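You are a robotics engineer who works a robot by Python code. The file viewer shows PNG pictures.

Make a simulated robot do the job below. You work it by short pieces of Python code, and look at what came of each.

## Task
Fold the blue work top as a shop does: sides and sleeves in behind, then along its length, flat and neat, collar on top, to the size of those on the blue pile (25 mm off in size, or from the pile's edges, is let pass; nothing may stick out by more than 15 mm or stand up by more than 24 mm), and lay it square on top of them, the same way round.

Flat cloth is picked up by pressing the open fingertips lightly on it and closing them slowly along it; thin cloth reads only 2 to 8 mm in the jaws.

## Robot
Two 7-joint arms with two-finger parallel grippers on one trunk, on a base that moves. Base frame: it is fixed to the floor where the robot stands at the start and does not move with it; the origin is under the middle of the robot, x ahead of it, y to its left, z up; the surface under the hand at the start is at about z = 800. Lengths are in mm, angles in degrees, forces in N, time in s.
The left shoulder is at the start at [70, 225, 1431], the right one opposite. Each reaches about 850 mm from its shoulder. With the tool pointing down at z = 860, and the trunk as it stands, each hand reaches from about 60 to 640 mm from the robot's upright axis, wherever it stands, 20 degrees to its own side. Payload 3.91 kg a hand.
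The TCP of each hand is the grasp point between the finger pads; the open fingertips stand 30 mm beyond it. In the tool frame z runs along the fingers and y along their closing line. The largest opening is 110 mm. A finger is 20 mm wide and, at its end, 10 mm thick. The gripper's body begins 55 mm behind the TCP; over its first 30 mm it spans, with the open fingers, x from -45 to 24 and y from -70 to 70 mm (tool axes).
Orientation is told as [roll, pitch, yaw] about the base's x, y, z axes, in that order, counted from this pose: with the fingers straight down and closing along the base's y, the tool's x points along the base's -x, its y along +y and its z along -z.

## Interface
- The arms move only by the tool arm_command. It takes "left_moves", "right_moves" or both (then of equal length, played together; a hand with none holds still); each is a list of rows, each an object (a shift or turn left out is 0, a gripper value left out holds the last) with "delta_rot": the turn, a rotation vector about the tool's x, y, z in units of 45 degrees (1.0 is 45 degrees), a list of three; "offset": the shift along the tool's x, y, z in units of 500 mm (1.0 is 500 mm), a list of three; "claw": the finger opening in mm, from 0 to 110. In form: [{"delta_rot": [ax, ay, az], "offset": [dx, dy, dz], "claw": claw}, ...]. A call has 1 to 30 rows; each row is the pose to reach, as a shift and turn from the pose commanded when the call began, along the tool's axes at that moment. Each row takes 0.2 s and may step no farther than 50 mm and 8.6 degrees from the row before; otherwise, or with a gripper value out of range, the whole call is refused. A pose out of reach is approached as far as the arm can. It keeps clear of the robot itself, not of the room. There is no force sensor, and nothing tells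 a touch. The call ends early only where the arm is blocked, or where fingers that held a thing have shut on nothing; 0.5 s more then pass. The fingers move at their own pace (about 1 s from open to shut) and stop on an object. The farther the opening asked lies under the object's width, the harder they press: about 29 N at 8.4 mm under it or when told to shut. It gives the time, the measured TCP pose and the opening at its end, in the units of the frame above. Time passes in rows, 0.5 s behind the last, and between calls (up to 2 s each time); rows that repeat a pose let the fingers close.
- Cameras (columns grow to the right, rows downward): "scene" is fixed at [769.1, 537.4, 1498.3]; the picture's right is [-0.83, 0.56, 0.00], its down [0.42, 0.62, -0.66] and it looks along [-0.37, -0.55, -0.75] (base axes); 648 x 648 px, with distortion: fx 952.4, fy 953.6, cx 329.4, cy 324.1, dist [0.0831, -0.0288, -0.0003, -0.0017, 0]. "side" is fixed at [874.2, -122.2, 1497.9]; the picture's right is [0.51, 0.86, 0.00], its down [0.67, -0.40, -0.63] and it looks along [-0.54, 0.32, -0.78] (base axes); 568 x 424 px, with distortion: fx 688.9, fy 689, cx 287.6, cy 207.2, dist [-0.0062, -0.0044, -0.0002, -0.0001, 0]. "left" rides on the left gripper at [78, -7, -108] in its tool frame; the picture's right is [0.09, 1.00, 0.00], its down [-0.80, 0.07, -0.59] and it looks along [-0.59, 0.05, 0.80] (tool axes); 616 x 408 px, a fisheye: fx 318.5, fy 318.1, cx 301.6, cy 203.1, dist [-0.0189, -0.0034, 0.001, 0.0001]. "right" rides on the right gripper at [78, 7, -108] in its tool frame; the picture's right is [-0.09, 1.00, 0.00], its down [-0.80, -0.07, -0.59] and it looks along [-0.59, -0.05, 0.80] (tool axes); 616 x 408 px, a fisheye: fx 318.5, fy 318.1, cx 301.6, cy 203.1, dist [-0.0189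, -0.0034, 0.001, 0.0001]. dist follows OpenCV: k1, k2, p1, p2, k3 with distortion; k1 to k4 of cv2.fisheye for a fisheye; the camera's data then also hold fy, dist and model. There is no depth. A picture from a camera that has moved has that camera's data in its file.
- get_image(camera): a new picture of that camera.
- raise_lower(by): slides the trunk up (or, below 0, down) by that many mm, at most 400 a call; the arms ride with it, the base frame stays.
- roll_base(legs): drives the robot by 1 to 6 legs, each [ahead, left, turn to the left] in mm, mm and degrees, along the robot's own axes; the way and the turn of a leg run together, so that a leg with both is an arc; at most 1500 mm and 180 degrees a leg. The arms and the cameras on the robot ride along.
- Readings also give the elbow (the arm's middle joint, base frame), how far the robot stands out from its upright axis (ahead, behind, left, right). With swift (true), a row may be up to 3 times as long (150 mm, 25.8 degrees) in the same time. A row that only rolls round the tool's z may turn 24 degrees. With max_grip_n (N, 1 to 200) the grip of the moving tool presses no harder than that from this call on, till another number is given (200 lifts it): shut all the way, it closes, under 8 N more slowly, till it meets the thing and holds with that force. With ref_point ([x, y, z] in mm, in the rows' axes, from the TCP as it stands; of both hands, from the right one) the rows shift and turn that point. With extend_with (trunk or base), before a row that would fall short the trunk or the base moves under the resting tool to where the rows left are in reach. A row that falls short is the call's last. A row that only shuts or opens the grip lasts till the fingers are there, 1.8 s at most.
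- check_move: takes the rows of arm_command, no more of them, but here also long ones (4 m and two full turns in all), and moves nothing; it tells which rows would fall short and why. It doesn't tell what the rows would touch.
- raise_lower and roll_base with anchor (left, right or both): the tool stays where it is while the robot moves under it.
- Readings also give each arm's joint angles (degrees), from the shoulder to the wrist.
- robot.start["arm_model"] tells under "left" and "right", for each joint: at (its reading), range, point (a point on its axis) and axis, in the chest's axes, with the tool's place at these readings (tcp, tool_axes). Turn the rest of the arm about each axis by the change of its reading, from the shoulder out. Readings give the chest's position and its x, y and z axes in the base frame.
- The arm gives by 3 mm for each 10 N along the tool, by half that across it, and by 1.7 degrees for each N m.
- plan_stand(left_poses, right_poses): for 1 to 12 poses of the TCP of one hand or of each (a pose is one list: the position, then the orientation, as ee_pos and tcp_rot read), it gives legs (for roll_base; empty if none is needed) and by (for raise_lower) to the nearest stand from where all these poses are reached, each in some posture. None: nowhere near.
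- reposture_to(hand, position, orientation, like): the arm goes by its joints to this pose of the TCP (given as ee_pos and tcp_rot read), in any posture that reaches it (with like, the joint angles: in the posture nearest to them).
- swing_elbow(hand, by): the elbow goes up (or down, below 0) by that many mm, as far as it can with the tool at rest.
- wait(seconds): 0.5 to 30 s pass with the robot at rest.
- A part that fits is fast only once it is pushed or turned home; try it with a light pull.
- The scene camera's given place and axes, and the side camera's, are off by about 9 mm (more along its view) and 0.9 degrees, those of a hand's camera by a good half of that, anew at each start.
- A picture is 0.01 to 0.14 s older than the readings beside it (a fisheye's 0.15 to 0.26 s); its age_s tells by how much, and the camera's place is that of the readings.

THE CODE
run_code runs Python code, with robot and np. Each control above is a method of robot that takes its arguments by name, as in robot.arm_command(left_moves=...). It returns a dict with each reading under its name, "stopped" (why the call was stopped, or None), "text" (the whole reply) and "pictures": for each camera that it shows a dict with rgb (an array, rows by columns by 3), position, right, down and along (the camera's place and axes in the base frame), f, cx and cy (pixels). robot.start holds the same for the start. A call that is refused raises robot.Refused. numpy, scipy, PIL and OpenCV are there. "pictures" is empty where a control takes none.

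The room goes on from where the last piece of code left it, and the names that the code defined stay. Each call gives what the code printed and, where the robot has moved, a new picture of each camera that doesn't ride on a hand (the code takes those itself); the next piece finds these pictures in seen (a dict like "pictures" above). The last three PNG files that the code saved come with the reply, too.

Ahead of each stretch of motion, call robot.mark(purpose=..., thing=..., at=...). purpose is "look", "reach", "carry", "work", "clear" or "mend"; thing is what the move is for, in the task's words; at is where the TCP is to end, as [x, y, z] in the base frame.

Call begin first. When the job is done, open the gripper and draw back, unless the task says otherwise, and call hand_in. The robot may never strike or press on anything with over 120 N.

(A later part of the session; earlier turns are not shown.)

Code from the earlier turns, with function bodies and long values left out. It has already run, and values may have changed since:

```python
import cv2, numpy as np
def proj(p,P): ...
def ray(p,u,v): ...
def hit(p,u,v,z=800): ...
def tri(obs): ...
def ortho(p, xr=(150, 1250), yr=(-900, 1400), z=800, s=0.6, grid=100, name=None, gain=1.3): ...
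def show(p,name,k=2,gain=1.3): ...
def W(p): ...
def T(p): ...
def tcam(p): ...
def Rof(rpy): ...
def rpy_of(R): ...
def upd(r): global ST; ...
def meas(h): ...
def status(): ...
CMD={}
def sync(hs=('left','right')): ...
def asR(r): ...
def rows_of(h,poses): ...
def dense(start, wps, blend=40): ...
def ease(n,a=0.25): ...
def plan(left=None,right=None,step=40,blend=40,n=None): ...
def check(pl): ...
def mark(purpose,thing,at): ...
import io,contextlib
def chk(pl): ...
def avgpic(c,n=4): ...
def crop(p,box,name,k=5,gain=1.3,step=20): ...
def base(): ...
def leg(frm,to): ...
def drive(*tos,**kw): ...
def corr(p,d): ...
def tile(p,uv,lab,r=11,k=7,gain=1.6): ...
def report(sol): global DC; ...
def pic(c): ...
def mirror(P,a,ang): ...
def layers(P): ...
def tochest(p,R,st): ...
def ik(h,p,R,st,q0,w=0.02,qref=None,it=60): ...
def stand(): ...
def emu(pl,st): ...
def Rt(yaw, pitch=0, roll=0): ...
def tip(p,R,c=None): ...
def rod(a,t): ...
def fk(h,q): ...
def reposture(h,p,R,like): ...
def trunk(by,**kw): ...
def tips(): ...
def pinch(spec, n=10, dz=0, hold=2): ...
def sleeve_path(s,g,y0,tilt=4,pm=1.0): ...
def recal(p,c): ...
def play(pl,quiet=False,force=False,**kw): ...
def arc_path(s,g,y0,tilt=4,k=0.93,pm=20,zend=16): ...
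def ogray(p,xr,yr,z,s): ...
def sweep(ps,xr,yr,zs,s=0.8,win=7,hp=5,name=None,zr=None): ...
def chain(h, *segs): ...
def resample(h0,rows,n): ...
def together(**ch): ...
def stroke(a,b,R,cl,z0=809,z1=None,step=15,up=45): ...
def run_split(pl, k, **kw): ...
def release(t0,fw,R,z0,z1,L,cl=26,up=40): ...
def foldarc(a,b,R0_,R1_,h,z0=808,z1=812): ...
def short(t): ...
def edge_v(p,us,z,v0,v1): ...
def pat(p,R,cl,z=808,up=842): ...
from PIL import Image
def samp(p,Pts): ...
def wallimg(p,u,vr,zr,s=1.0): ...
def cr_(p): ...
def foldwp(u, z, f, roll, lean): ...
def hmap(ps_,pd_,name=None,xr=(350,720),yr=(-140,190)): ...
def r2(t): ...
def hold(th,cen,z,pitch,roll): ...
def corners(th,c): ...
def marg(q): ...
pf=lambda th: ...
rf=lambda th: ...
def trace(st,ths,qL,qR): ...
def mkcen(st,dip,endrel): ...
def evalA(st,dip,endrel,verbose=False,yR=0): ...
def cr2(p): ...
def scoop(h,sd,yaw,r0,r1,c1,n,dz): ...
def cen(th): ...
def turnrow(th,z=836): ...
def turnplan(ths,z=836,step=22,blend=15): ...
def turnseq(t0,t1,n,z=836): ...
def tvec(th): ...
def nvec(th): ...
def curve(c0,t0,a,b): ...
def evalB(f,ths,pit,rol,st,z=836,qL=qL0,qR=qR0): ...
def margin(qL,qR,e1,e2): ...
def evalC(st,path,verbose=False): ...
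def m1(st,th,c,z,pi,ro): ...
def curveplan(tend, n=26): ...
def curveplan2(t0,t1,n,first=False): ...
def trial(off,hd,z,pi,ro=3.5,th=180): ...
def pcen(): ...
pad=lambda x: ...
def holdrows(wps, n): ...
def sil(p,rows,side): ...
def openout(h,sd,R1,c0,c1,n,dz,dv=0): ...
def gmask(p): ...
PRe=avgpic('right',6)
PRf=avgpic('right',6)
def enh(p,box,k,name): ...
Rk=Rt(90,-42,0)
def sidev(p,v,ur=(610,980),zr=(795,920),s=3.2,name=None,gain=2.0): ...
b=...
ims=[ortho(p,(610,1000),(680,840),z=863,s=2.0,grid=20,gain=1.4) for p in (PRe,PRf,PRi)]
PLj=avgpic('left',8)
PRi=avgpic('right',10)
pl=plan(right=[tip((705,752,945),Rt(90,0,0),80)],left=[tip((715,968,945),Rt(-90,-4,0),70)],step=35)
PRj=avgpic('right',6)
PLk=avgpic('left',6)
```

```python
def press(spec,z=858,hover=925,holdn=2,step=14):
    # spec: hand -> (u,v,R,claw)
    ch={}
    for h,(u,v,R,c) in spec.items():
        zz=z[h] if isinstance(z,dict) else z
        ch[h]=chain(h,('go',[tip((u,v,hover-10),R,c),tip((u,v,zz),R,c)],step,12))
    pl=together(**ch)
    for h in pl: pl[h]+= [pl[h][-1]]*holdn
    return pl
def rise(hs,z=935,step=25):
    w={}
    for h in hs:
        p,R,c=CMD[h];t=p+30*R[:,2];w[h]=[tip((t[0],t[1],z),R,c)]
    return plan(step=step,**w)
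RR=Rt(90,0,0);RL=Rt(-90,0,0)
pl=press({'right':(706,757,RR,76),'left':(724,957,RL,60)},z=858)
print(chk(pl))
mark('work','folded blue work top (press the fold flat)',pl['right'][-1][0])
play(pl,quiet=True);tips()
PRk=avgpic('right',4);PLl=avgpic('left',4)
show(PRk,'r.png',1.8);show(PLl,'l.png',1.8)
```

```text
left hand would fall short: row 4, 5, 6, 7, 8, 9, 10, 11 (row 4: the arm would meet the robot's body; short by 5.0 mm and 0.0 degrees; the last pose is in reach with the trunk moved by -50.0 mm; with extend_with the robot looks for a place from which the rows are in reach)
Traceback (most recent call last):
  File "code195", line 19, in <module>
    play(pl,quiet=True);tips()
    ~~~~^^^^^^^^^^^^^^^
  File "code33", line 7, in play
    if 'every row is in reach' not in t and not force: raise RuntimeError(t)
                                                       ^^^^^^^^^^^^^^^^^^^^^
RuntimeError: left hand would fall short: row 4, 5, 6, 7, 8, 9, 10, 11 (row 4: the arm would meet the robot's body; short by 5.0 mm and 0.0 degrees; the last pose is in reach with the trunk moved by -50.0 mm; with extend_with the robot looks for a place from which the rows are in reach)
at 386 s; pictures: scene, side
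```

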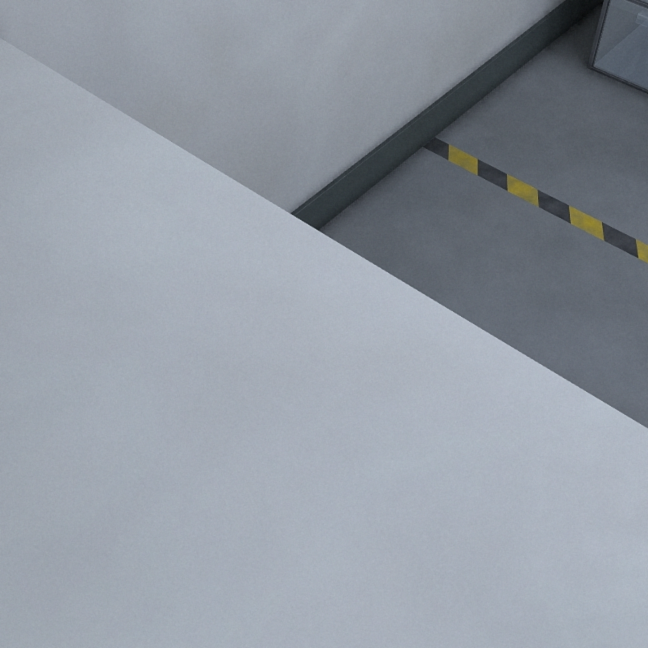

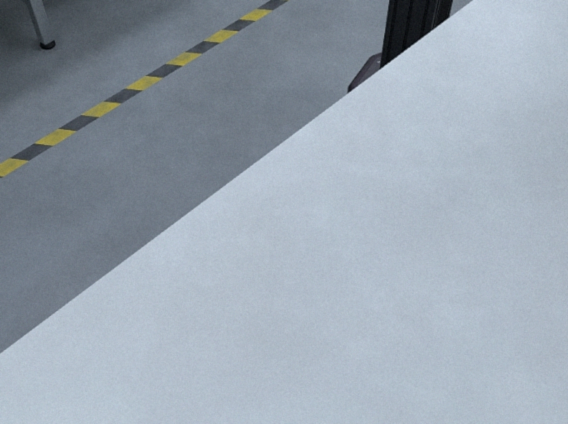

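```python
RL=Rt(-90,-13,0)
pl=press({'right':(706,757,RR,76),'left':(722,955,RL,60)},z={'right':858,'left':860})
print(chk(pl))
play(pl,quiet=True);tips()
PRk=avgpic('right',4);PLl=avgpic('left',4)
show(PRk,'r.png',1.8);show(PLl,'l.png',1.8)
```

```text
every row is in reach
left tip [722.3 952.2 869.5] cmd err [-0.1 -2.7  9.5] grip 58.7
right tip [704.7 755.9 867.6] cmd err [-1.4 -1.2  9.6] grip 76.0
at 389 s; pictures: scene, side, r.png, l.png
```

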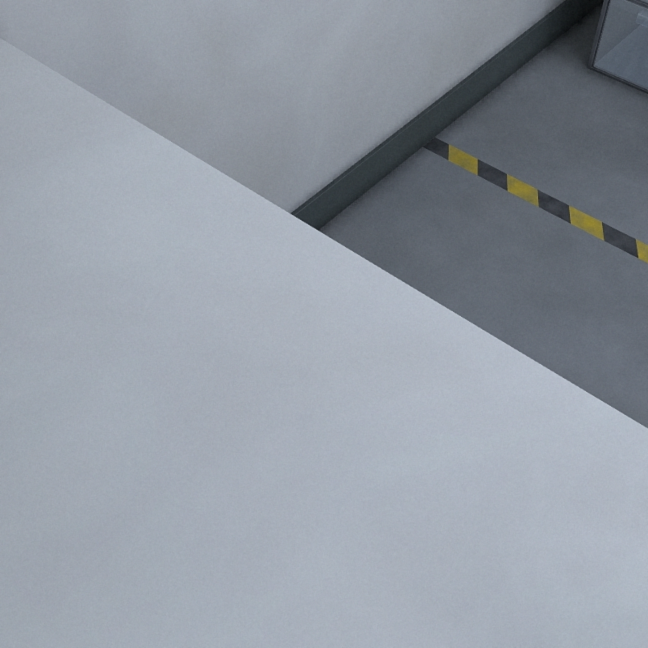

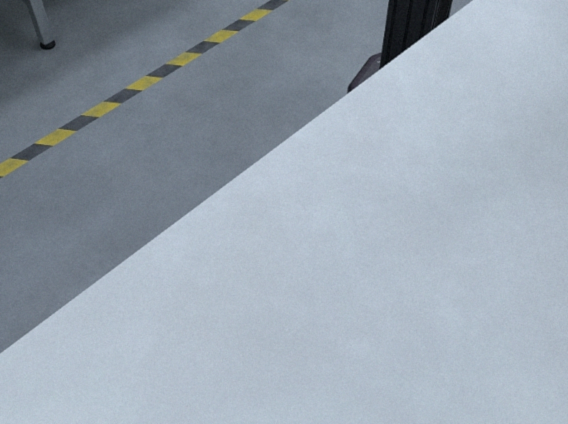

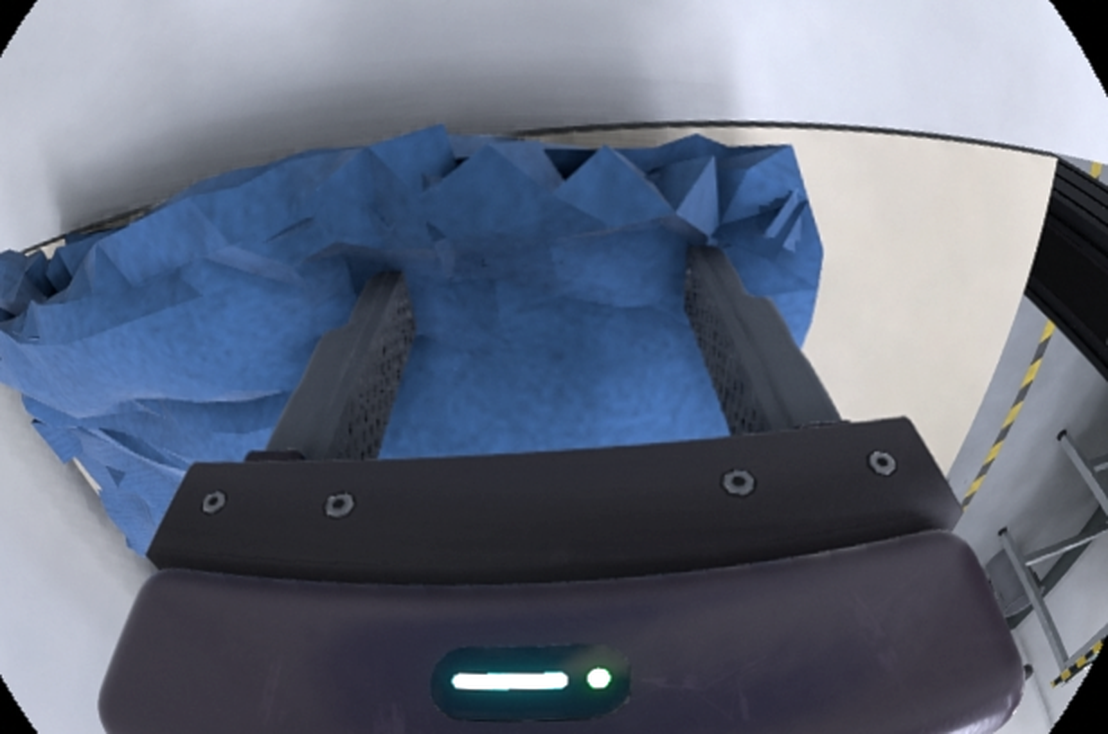

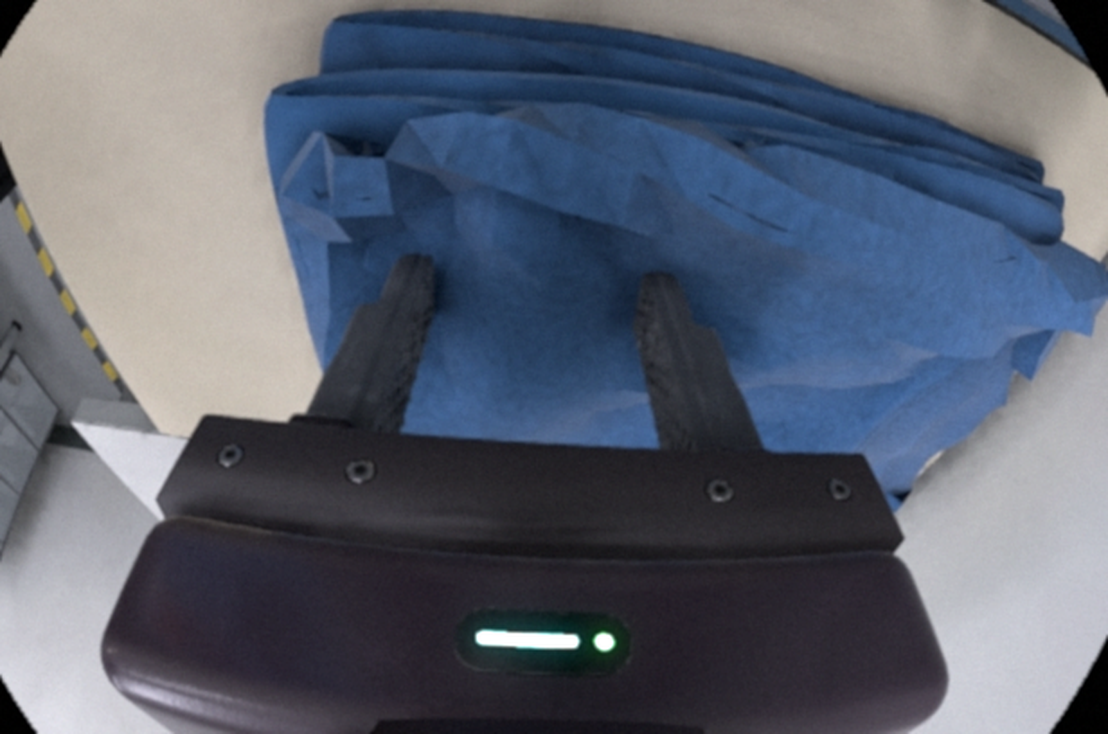

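```python
play(rise(['left','right'],940),quiet=True)
PRm=avgpic('right',6);PLm=avgpic('left',6)
pl=plan(right=[tip((750,757,940),RR,100)],left=[tip((765,957,940),Rt(-90,-17,0),100)],step=25)
print(chk(pl));play(pl,quiet=True)
PRn=avgpic('right',6);PLn=avgpic('left',6)
def fmask(p,claw):
    # blank the gripper: everything that is not blue cloth
    q=dict(p);g=cv2.GaussianBlur(p['rgb'].astype(np.float32),(0,0),1.0);m=(g[...,2]-g[...,0])>0.32*g[...,2]
    q['mask']=cv2.erode(m.astype(np.uint8),np.ones((3,3),np.uint8))>0;return q
def sweep2(ps,xr,yr,zs,s=2,win=7,hp=5,qmin=0.35):
    ms=[fmask(p,0)['mask'].astype(np.float32) for p in ps];gs=[np.log(p['rgb'].astype(np.float32).mean(2)+8) for p in ps]
    H=int((xr[1]-xr[0])*s);Wd=int((yr[1]-yr[0])*s);X=xr[1]-np.arange(H)/s;Y=yr[1]-np.arange(Wd)/s;sc=[]
    G=lambda x,sg:cv2.GaussianBlur(x,(0,0),sg)
    for z in zs:
        P=np.stack([X[:,None]+0*Y[None],0*X[:,None]+Y[None],np.full((H,Wd),z)],-1);F=[]
        for p,m,g in zip(ps,ms,gs):
            uv=proj(p,P).astype(np.float32);mm=(cv2.remap(m,uv[...,0],uv[...,1],cv2.INTER_LINEAR)>0.99).astype(np.float32)
            a=cv2.remap(g,uv[...,0],uv[...,1],cv2.INTER_CUBIC)
            a=G(a*mm,0.6*s)/(G(mm,0.6*s)+1e-6);f=(a-G(a*mm,hp*s)/(G(mm,hp*s)+1e-6))*mm
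            f=f/np.sqrt(G(f*f,3*s)/(G(mm,3*s)+1e-6)+1e-5)*mm;F.append((f,mm))
        num=0;den=0
        for i in range(len(F)):
            for j in range(i):
                (a,ma),(b,mb)=F[i],F[j];m=ma*mb;cov=G(m,win*s)
                w=m*(cov>0.35)
                num=num+w*G(a*b*m,win*s)/np.sqrt(G(a*a*m,win*s)*G(b*b*m,win*s)+1e-10);den=den+w
        sc.append(num/np.maximum(den,1))
    sc=np.array(sc);Z=np.array(zs,float)[sc.argmax(0)];Q=sc.max(0);Z[Q<qmin]=np.nan
    return Z,Q
def zimg(Z,xr,yr,s=2,k=1.2,zr=(855,910),stp=20):
    im=cv2.applyColorMap(np.clip((np.nan_to_num(Z)-zr[0])/(zr[1]-zr[0])*255,0,255).astype(np.uint8),cv2.COLORMAP_JET)[...,::-1].copy();im[np.isnan(Z)]=0
    im=cv2.resize(im,None,fx=k,fy=k,interpolation=0)
    for x in range(int(xr[0]//stp+1)*stp,int(xr[1])-8,stp):
        for y in range(int(yr[0]//stp+1)*stp,int(yr[1])-12,stp):
            r,c=int((xr[1]-x)*s),int((yr[1]-y)*s)
            if not np.isnan(Z[r,c]): cv2.putText(im,'%d'%(Z[r,c]-850),(int(c*k)-8,int(r*k)+4),0,0.42,(0,0,0) if 868<Z[r,c]<900 else (255,255,255),1)
        cv2.putText(im,str(x),(0,int((xr[1]-x)*s*k)+4),0,0.38,(255,120,120),1)
    for y in range(int(yr[0]//40+1)*40,int(yr[1])-5,40): cv2.putText(im,str(y),(int((yr[1]-y)*s*k)-12,12),0,0.4,(255,120,120),1)
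    return im
XR=(610,1000);YR=(690,1040);ZS=np.arange(850,915,1.0)
ZRr,Q1=sweep2([PRm,PRn],XR,YR,ZS);ZLl,Q2=sweep2([PLm,PLn],XR,YR,ZS)
Zc=np.where(np.nan_to_num(Q1)>=np.nan_to_num(Q2),ZRr,ZLl)
Image.fromarray(zimg(Zc,XR,YR)).save('z.png')
show(PRn,'r.png',1.8);show(PLn,'l.png',1.8)
```

```text
every row is in reach
at 392 s; pictures: scene, side, z.png, r.png, l.png
```

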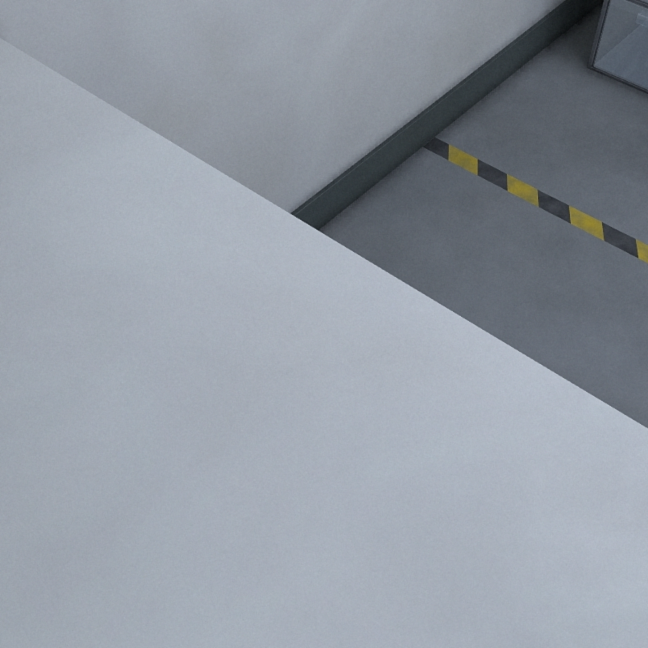

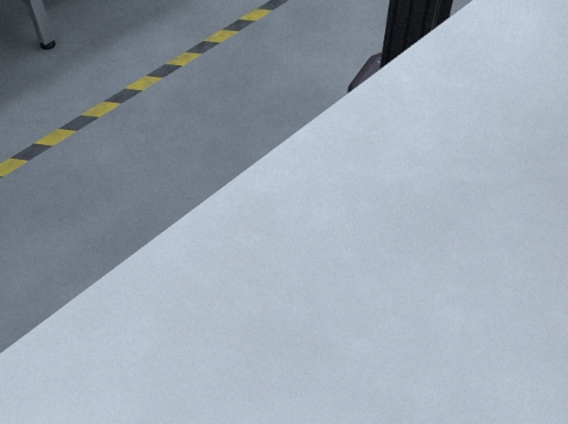

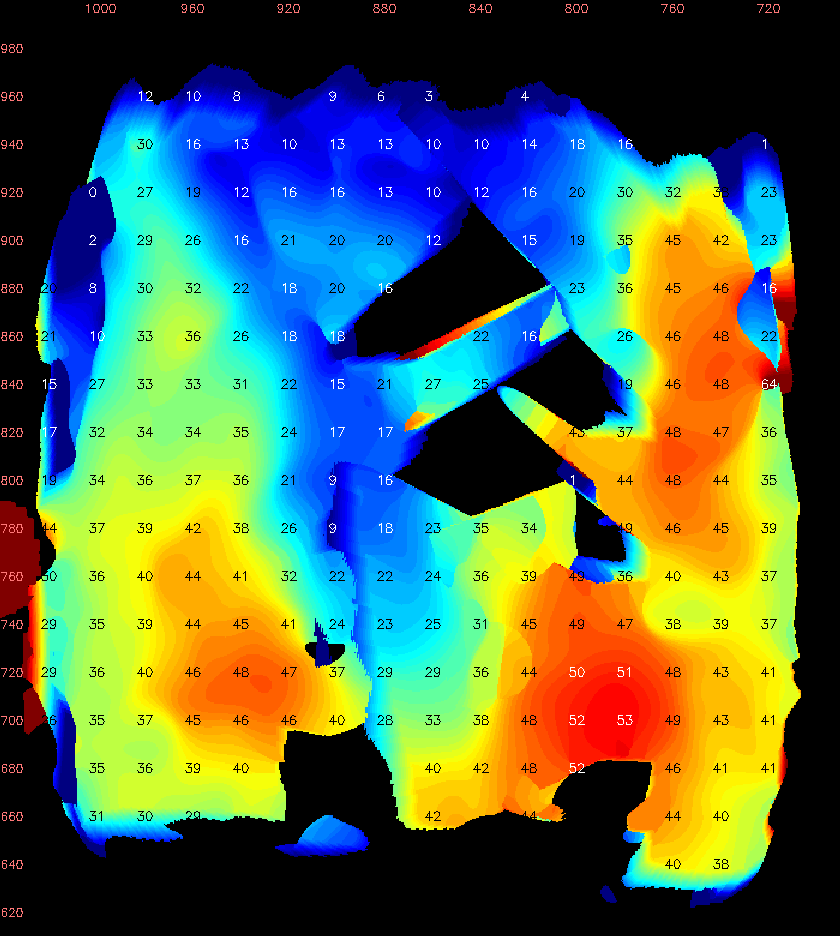

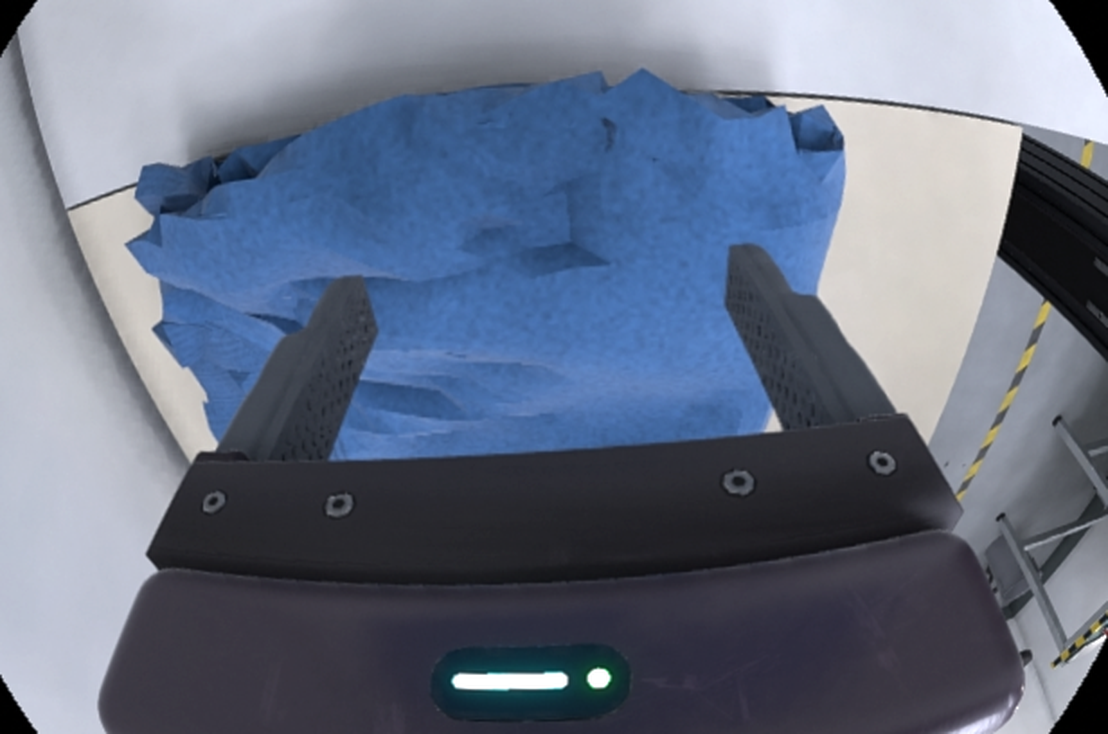

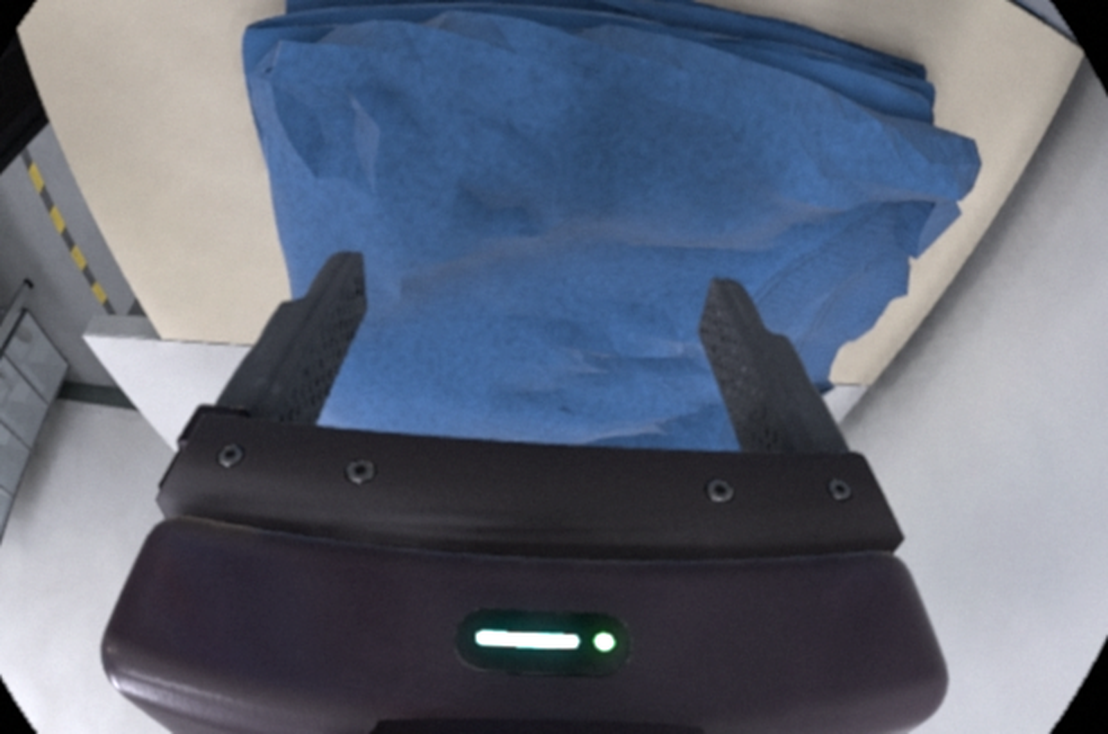

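```python
def pats(seqs,z=863,hover=912,step=15):
    # seqs: hand -> list of (u,v,R,claw,dv)
    ch={}
    for h,sq in seqs.items():
        segs=[];prev=None
        for (u,v,R,c,dv) in sq:
            zz=z+(2.5 if h=='left' else 0)
            w=[]
            if prev is not None: w.append(tip((prev[0],prev[1],hover),prev[2],prev[3]))
            w+= [tip((u,v-dv,hover+3),R,c),tip((u,v,zz),R,c)]
            segs.append(('go',w,step+5,10));prev=(u,v,R,c)
        ch[h]=chain(h,*segs)
        for s_ in ch[h]: s_.append(s_[-1])
    return together(**ch)
RL=Rt(-90,-16,0)
pl=pats({'right':[(702,792,RR,38,0),(753,757,RR,92,4),(864,750,RR,34,4)],
         'left':[(718,933,Rt(-90,-19,0),26,0),(752,960,RL,50,-3),(690,908,Rt(-90,-24,0),30,0)]})
print(len(pl['left']),chk(pl))
```

```text
36 every row is in reach
at 392 s; pictures: scene, side
```

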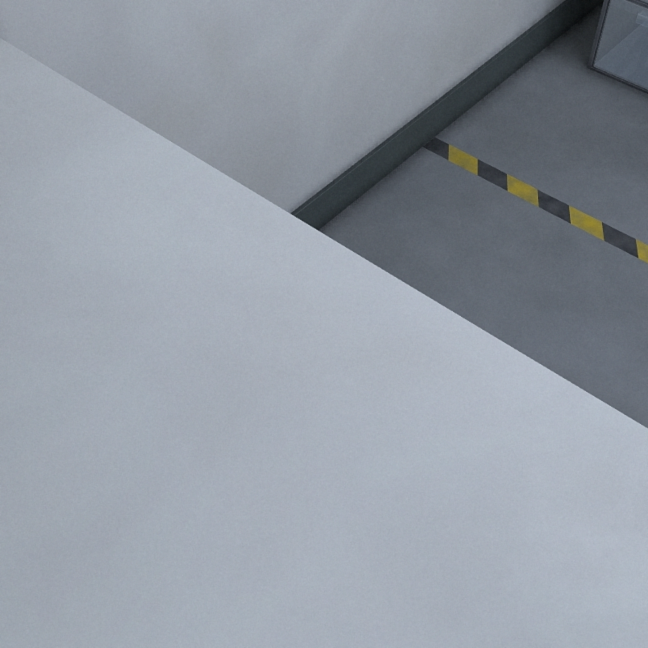

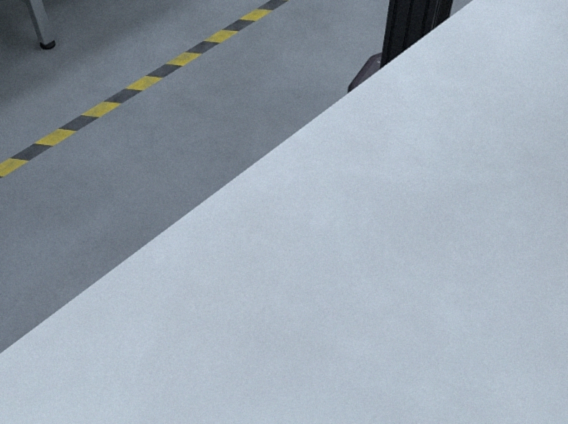

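```python
def dopats(seqs,z=863,hover=914,step=20):
    n=max(len(s) for s in seqs.values())
    for i in range(n):
        ch={}
        for h,sq in seqs.items():
            if i>=len(sq): continue
            u,v,R,c,dv=sq[i][:5];zz=(sq[i][5] if len(sq[i])>5 else z)+10*abs(R[2,0])
            p,R0_,c0=CMD[h];t=p+30*R0_[:,2];w=[]
            if t[2]<hover-5: w.append(tip((t[0],t[1],hover),R0_,c0))
            w+=[tip((u,v-dv,hover+3),R,c),tip((u,v,zz),R,c)]
            ch[h]=chain(h,('go',w,step,10))
        play(together(**ch),quiet=True)
        print(i,{h:np.round((meas(h)[0]+30*meas(h)[1][:,2]),1).tolist() for h in ch})
mark('work','folded blue work top (press the fold and sides flat)',(864,750,893))
dopats({'right':[(702,792,RR,38,0),(753,757,RR,92,4),(864,750,RR,34,4)],
        'left':[(752,960,RL,50,-3),(718,933,Rt(-90,-19,0),26,0),(690,908,Rt(-90,-24,0),30,0)]})
w={'right':[tip((864,750,905),RR,40),tip((835,757,950),RR,100)],'left':[tip((690,912,905),Rt(-90,-24,0),36),tip((700,945,950),Rt(-90,-14,0),100)]}
play(plan(step=25,blend=20,**w),quiet=True)
PRo=avgpic('right',6);PLo=avgpic('left',6)
play(plan(right=[tip((765,765,950),RR,100)],left=[tip((750,950,950),Rt(-90,-15,0),100)],step=30),quiet=True)
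PRp=avgpic('right',6);PLp=avgpic('left',6)
def hm(prs,pls,name='z.png'):
    Z1,Q1=sweep2(prs,XR,YR,ZS);Z2,Q2=sweep2(pls,XR,YR,ZS)
    Zc=np.where(np.nan_to_num(Q1)>=np.nan_to_num(Q2),Z1,Z2)
    Image.fromarray(zimg(Zc,XR,YR)).save(name);return Zc
Zc=hm([PRo,PRp],[PLo,PLp])
show(PRp,'r.png',1.8);show(PLp,'l.png',1.8)
```

```text
0 {'right': [701.3, 791.3, 870.7], 'left': [751.9, 958.8, 870.9]}
1 {'right': [752.3, 755.1, 869.7], 'left': [717.5, 931.0, 873.5]}
2 {'right': [863.6, 747.9, 868.8], 'left': [689.7, 906.6, 872.2]}
at 404 s; pictures: scene, side, z.png, r.png, l.png
```

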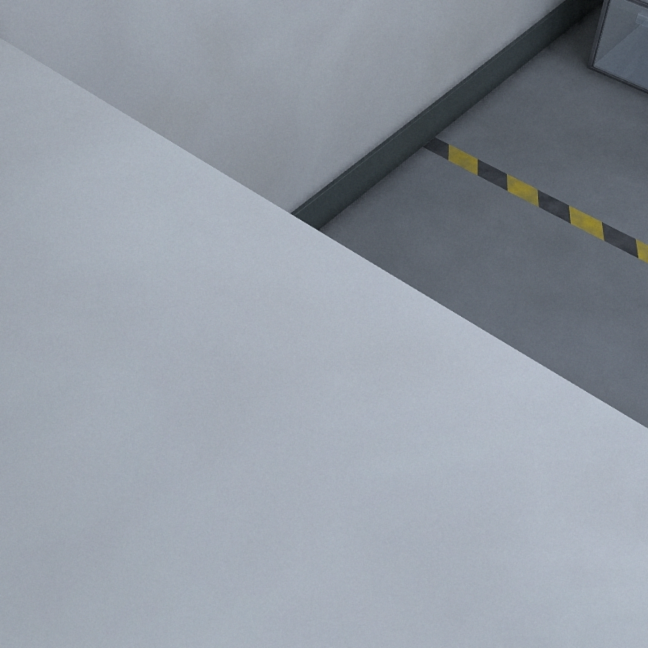

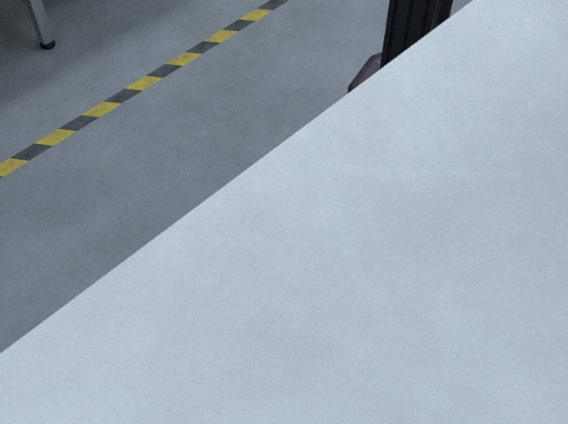

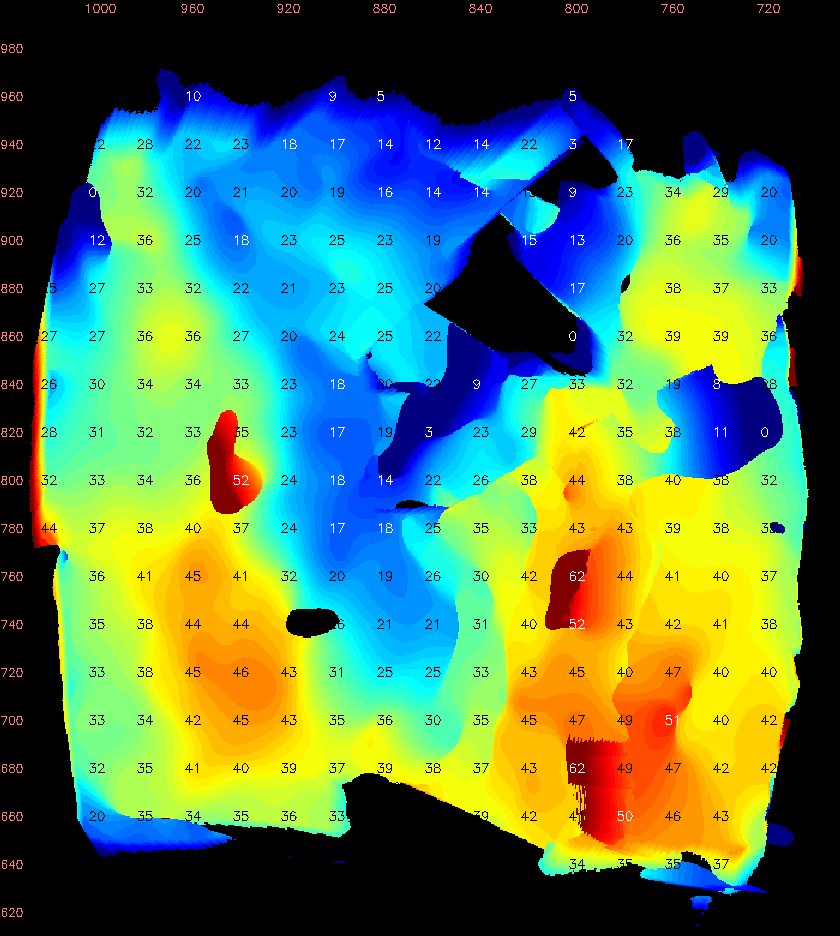

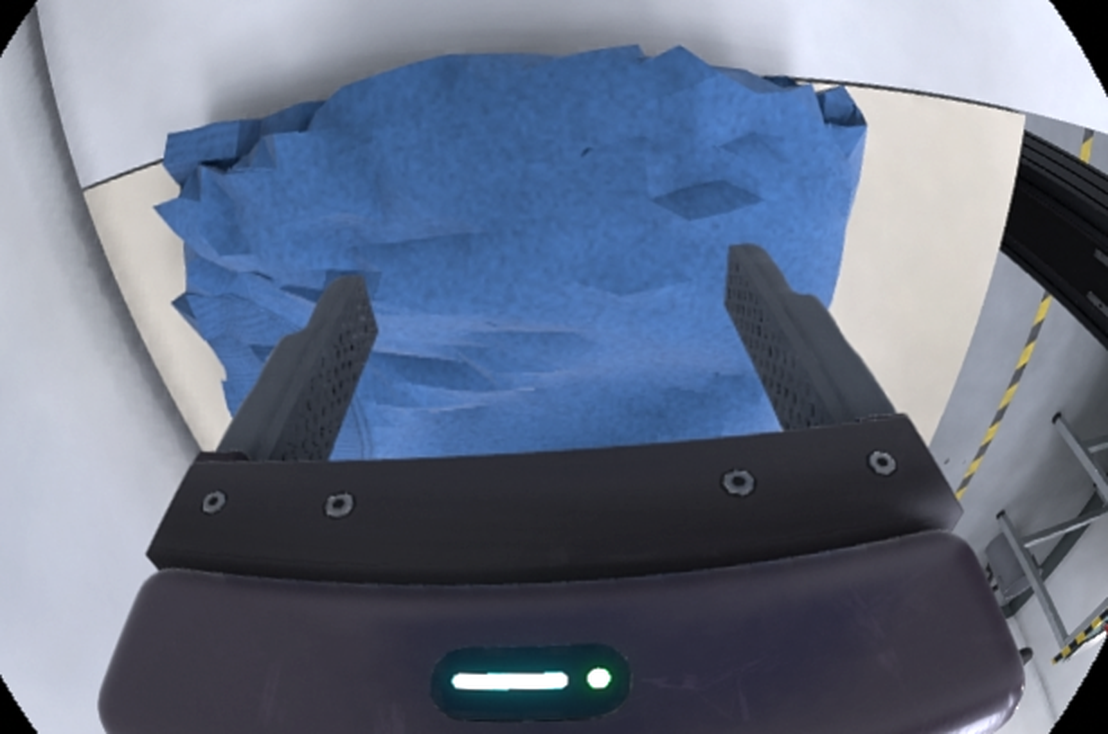

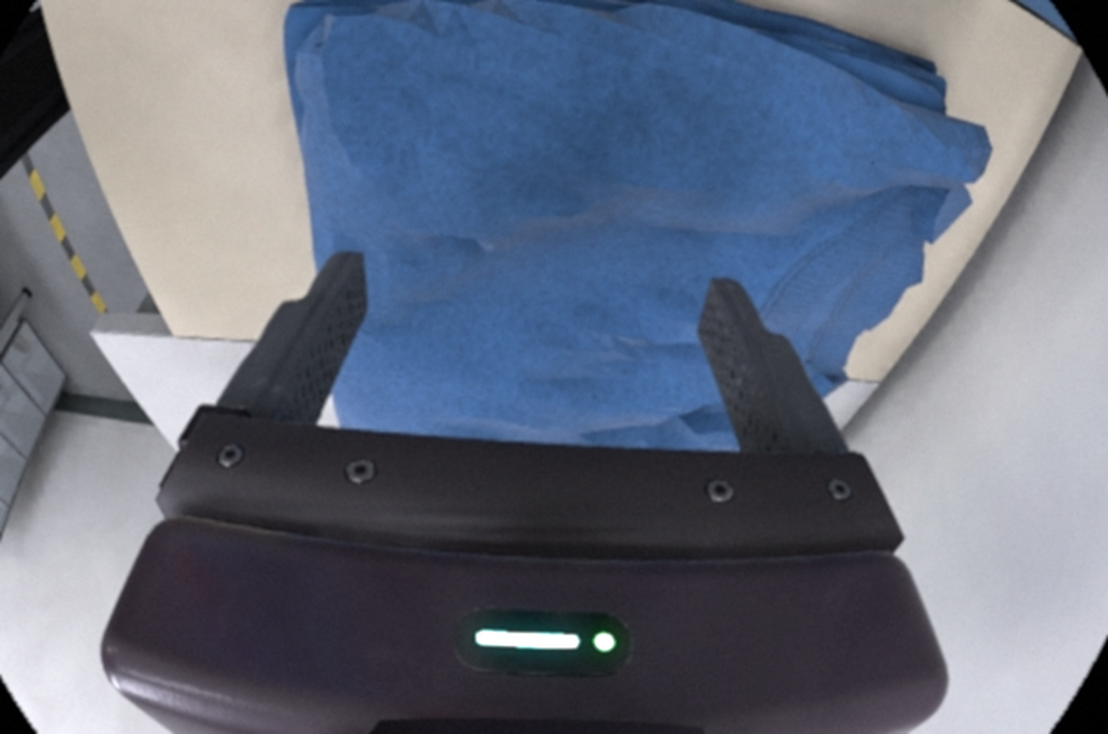

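```python
Image.fromarray(np.vstack([enh(PRo,(100,10,560,150),2.8,None),enh(PRp,(60,10,520,150),2.8,None)])).save('c.png')
ims=[ortho(p,(610,1000),(680,800),z=880,s=2.2,grid=20,gain=1.4) for p in (PRo,PRp)]
ims2=[ortho(p,(610,1000),(940,1060),z=872,s=2.2,grid=20,gain=1.4) for p in (PLo,PLp)]
Image.fromarray(np.hstack(ims2+ims)).save('o.png')
for p in (PRo,PRp,PLo,PLp): print(np.round(p['position']))
```

```text
[ 828.  681. 1088.]
[ 758.  688. 1088.]
[ 695. 1057. 1070.]
[ 745. 1064. 1068.]
at 404 s; pictures: c.png, o.png
```

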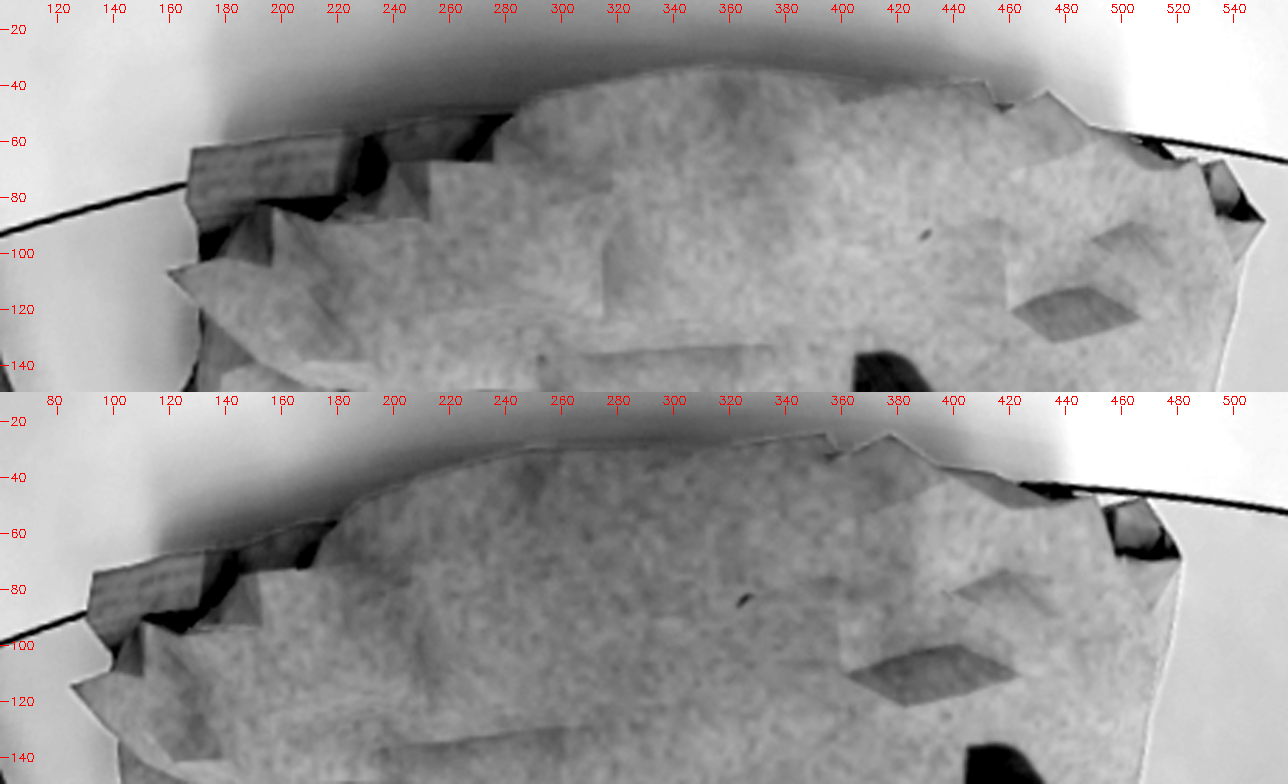

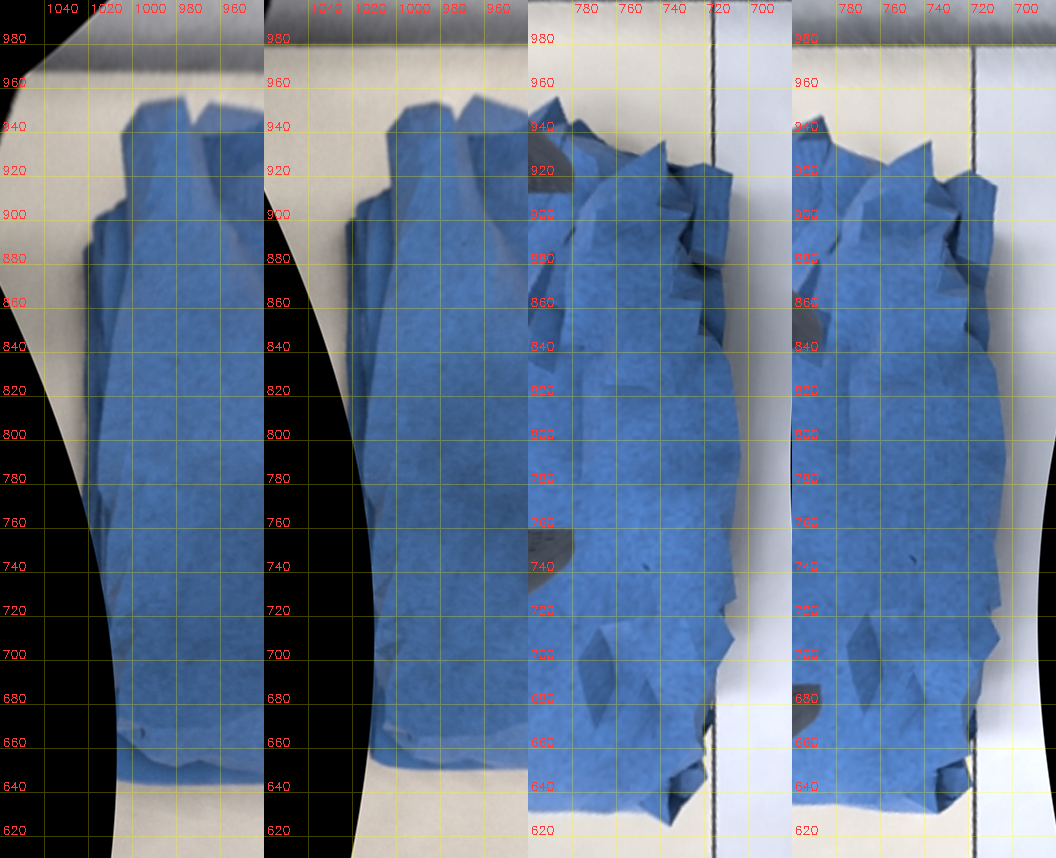

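```python
RkL=Rt(-90,-38,0)
cr_=chain('right',('go',[tip((768,705,925),Rt(90,-20,0),70),tip((770,682,873),Rk,62)],30,25),('go',[tip((770,700,871),Rk,62),tip((770,720,868),Rk,62),tip((770,746,866),Rk,62)],8,8))
cl_=chain('left',('go',[tip((750,1020,925),Rt(-90,-28,0),75),tip((752,1036,864),RkL,62)],30,25),('go',[tip((752,1020,861),RkL,62),tip((752,1005,861),RkL,62),tip((752,992,861),RkL,62)],8,8))
pl=together(right=cr_,left=cl_);print(chk(pl))
pa=together(right=cr_[:1],left=cl_[:1])
mark('reach','folded blue work top (both side folds)',pa['right'][-1][0])
play(pa)
PRq=avgpic('right',6);PLq=avgpic('left',6)
Image.fromarray(np.vstack([sidev(PRq,708),sidev(PLq,1010)])).save('c.png')
show(PRq,'r.png',1.8,1.5);show(PLq,'l.png',1.8,1.5)
```

```text
every row is in reach
left [ 751.8 1053.2  887.6] [ -0.1 -38.  -90.1] grip 61.8 q [84.6, 9.0, -115.8, 50.6, -40.0, 43.2, 42.9] elbow [ 466. 1269. 1217.]
right [768.6 659.2 895.8] [ -0.1 -42.2  90.1] grip 62.3 q [88.3, 70.1, -117.9, 71.3, -43.1, 47.6, 27.5] elbow [ 486.  493. 1241.]
t 406.7 base [179.4 929.9] 14.8 chest z 1253.3 stopped None
at 407 s; pictures: scene, side, c.png, r.png, l.png
```

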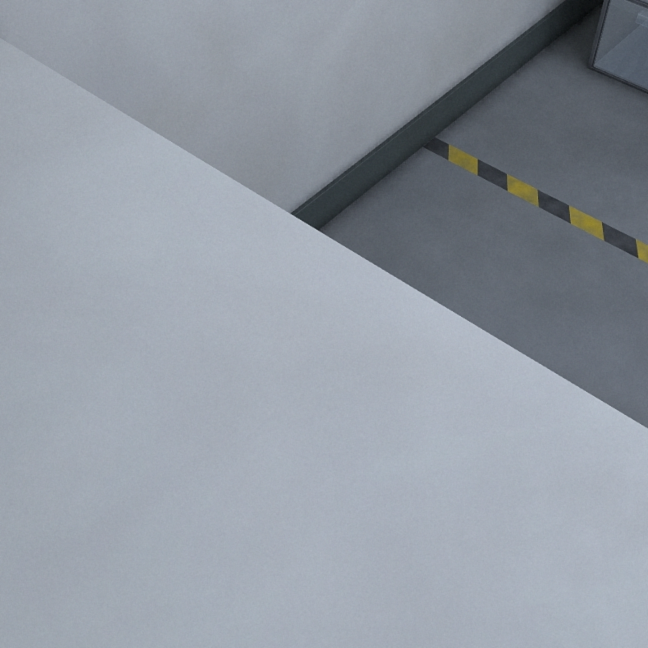

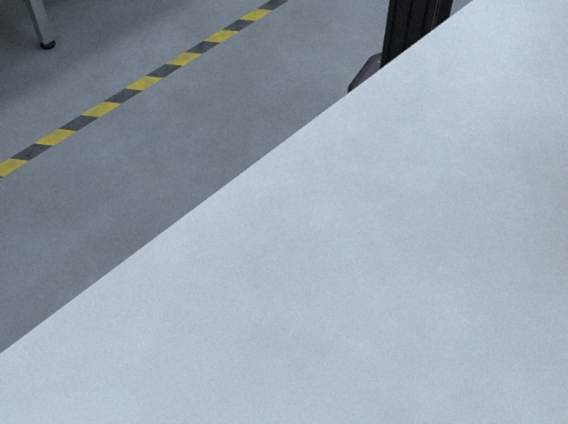

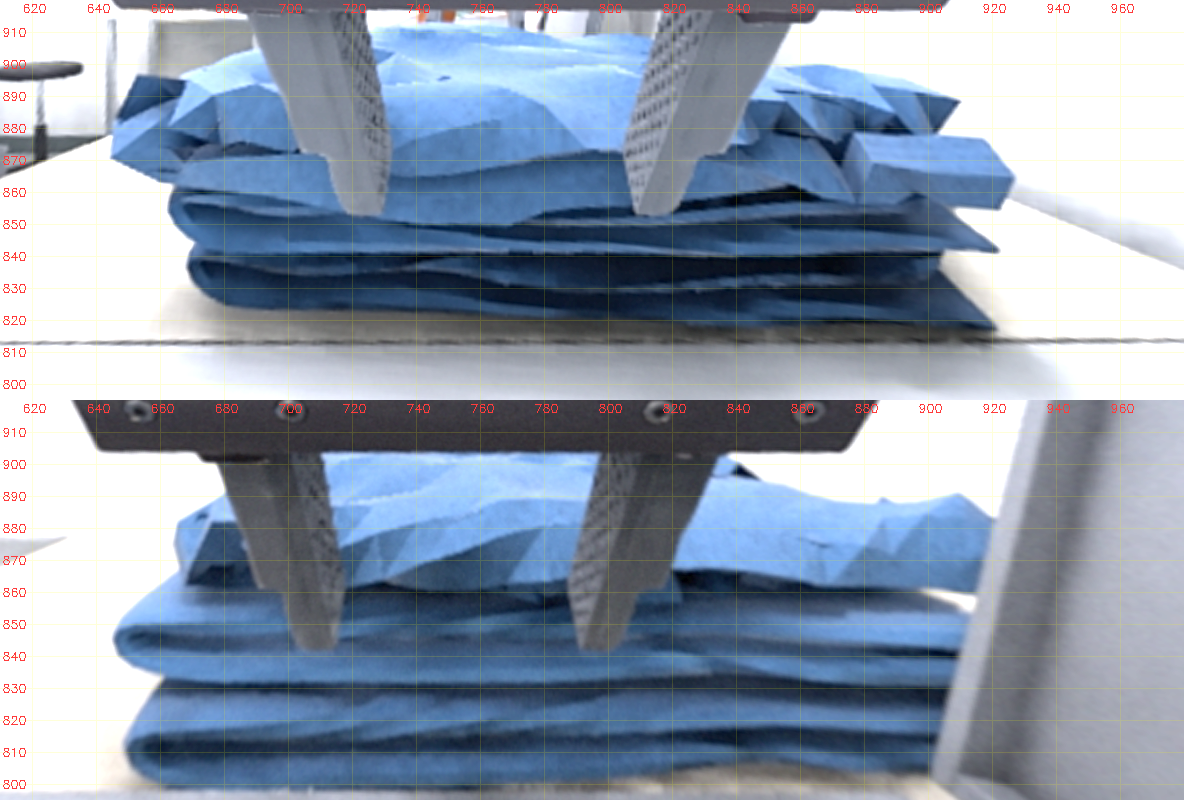

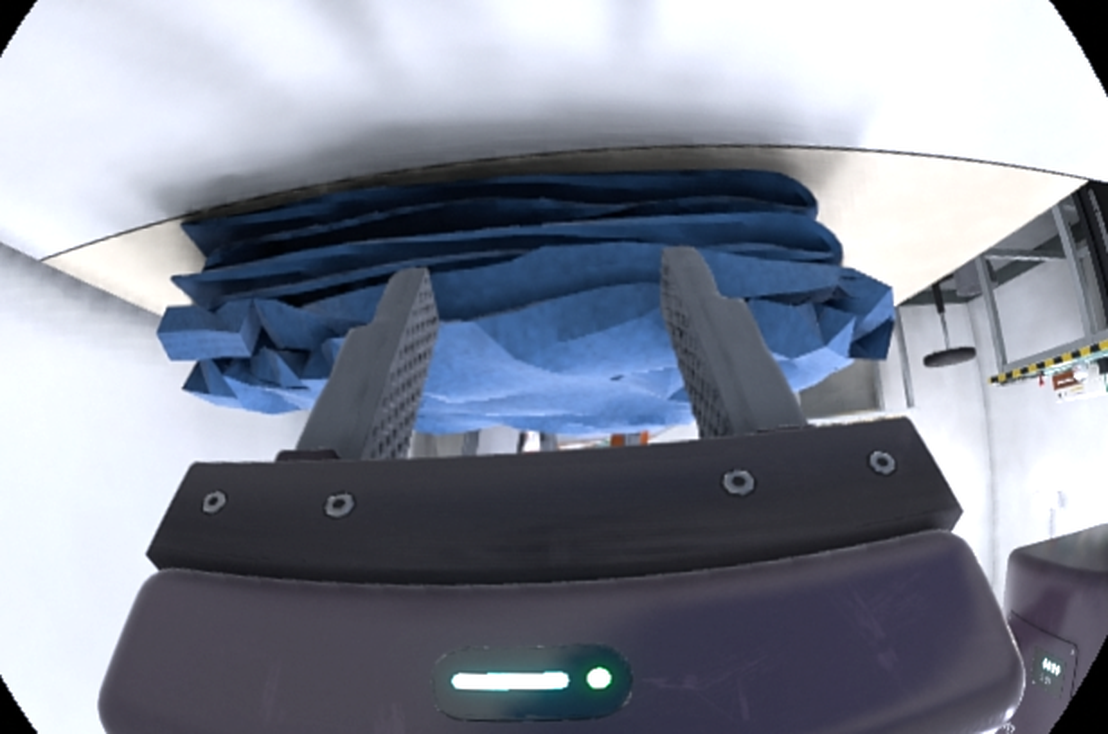

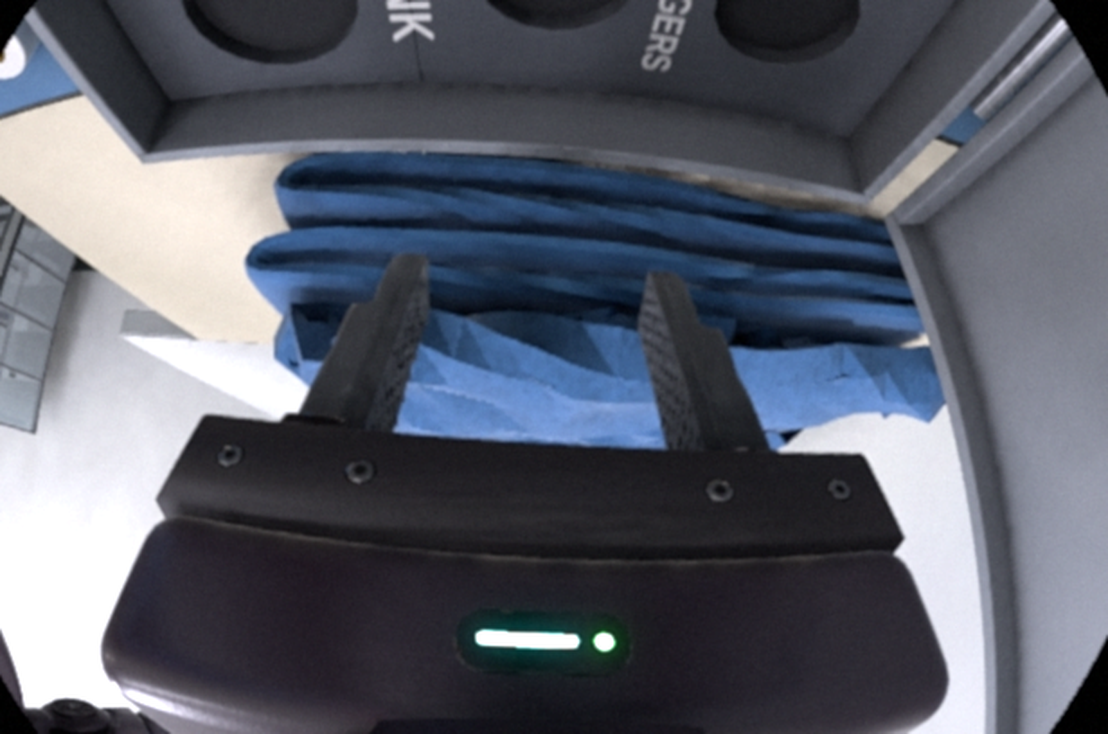

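```python
pb=together(right=chain('right',('go',[tip((770,700,869),Rk,62),tip((770,720,866),Rk,62),tip((770,749,865),Rk,62)],8,8)),
            left=chain('left',('go',[tip((752,1020,862),RkL,62),tip((752,1005,861),RkL,62),tip((752,991,862),RkL,62)],8,8)))
mark('work','folded blue work top (tuck both side folds in)',pb['right'][-1][0])
play(pb,quiet=True);tips()
PRr=avgpic('right',6);PLr=avgpic('left',6)
show(PRr,'r.png',1.8,1.6);show(PLr,'l.png',1.8,1.6)
```

```text
left tip [751.8 989.6 862.1] cmd err [-0.1 -1.4  0.2] grip 61.8
right tip [768.6 746.  865.4] cmd err [-1.5 -3.1  0.3] grip 62.2
at 410 s; pictures: scene, side, r.png, l.png
```

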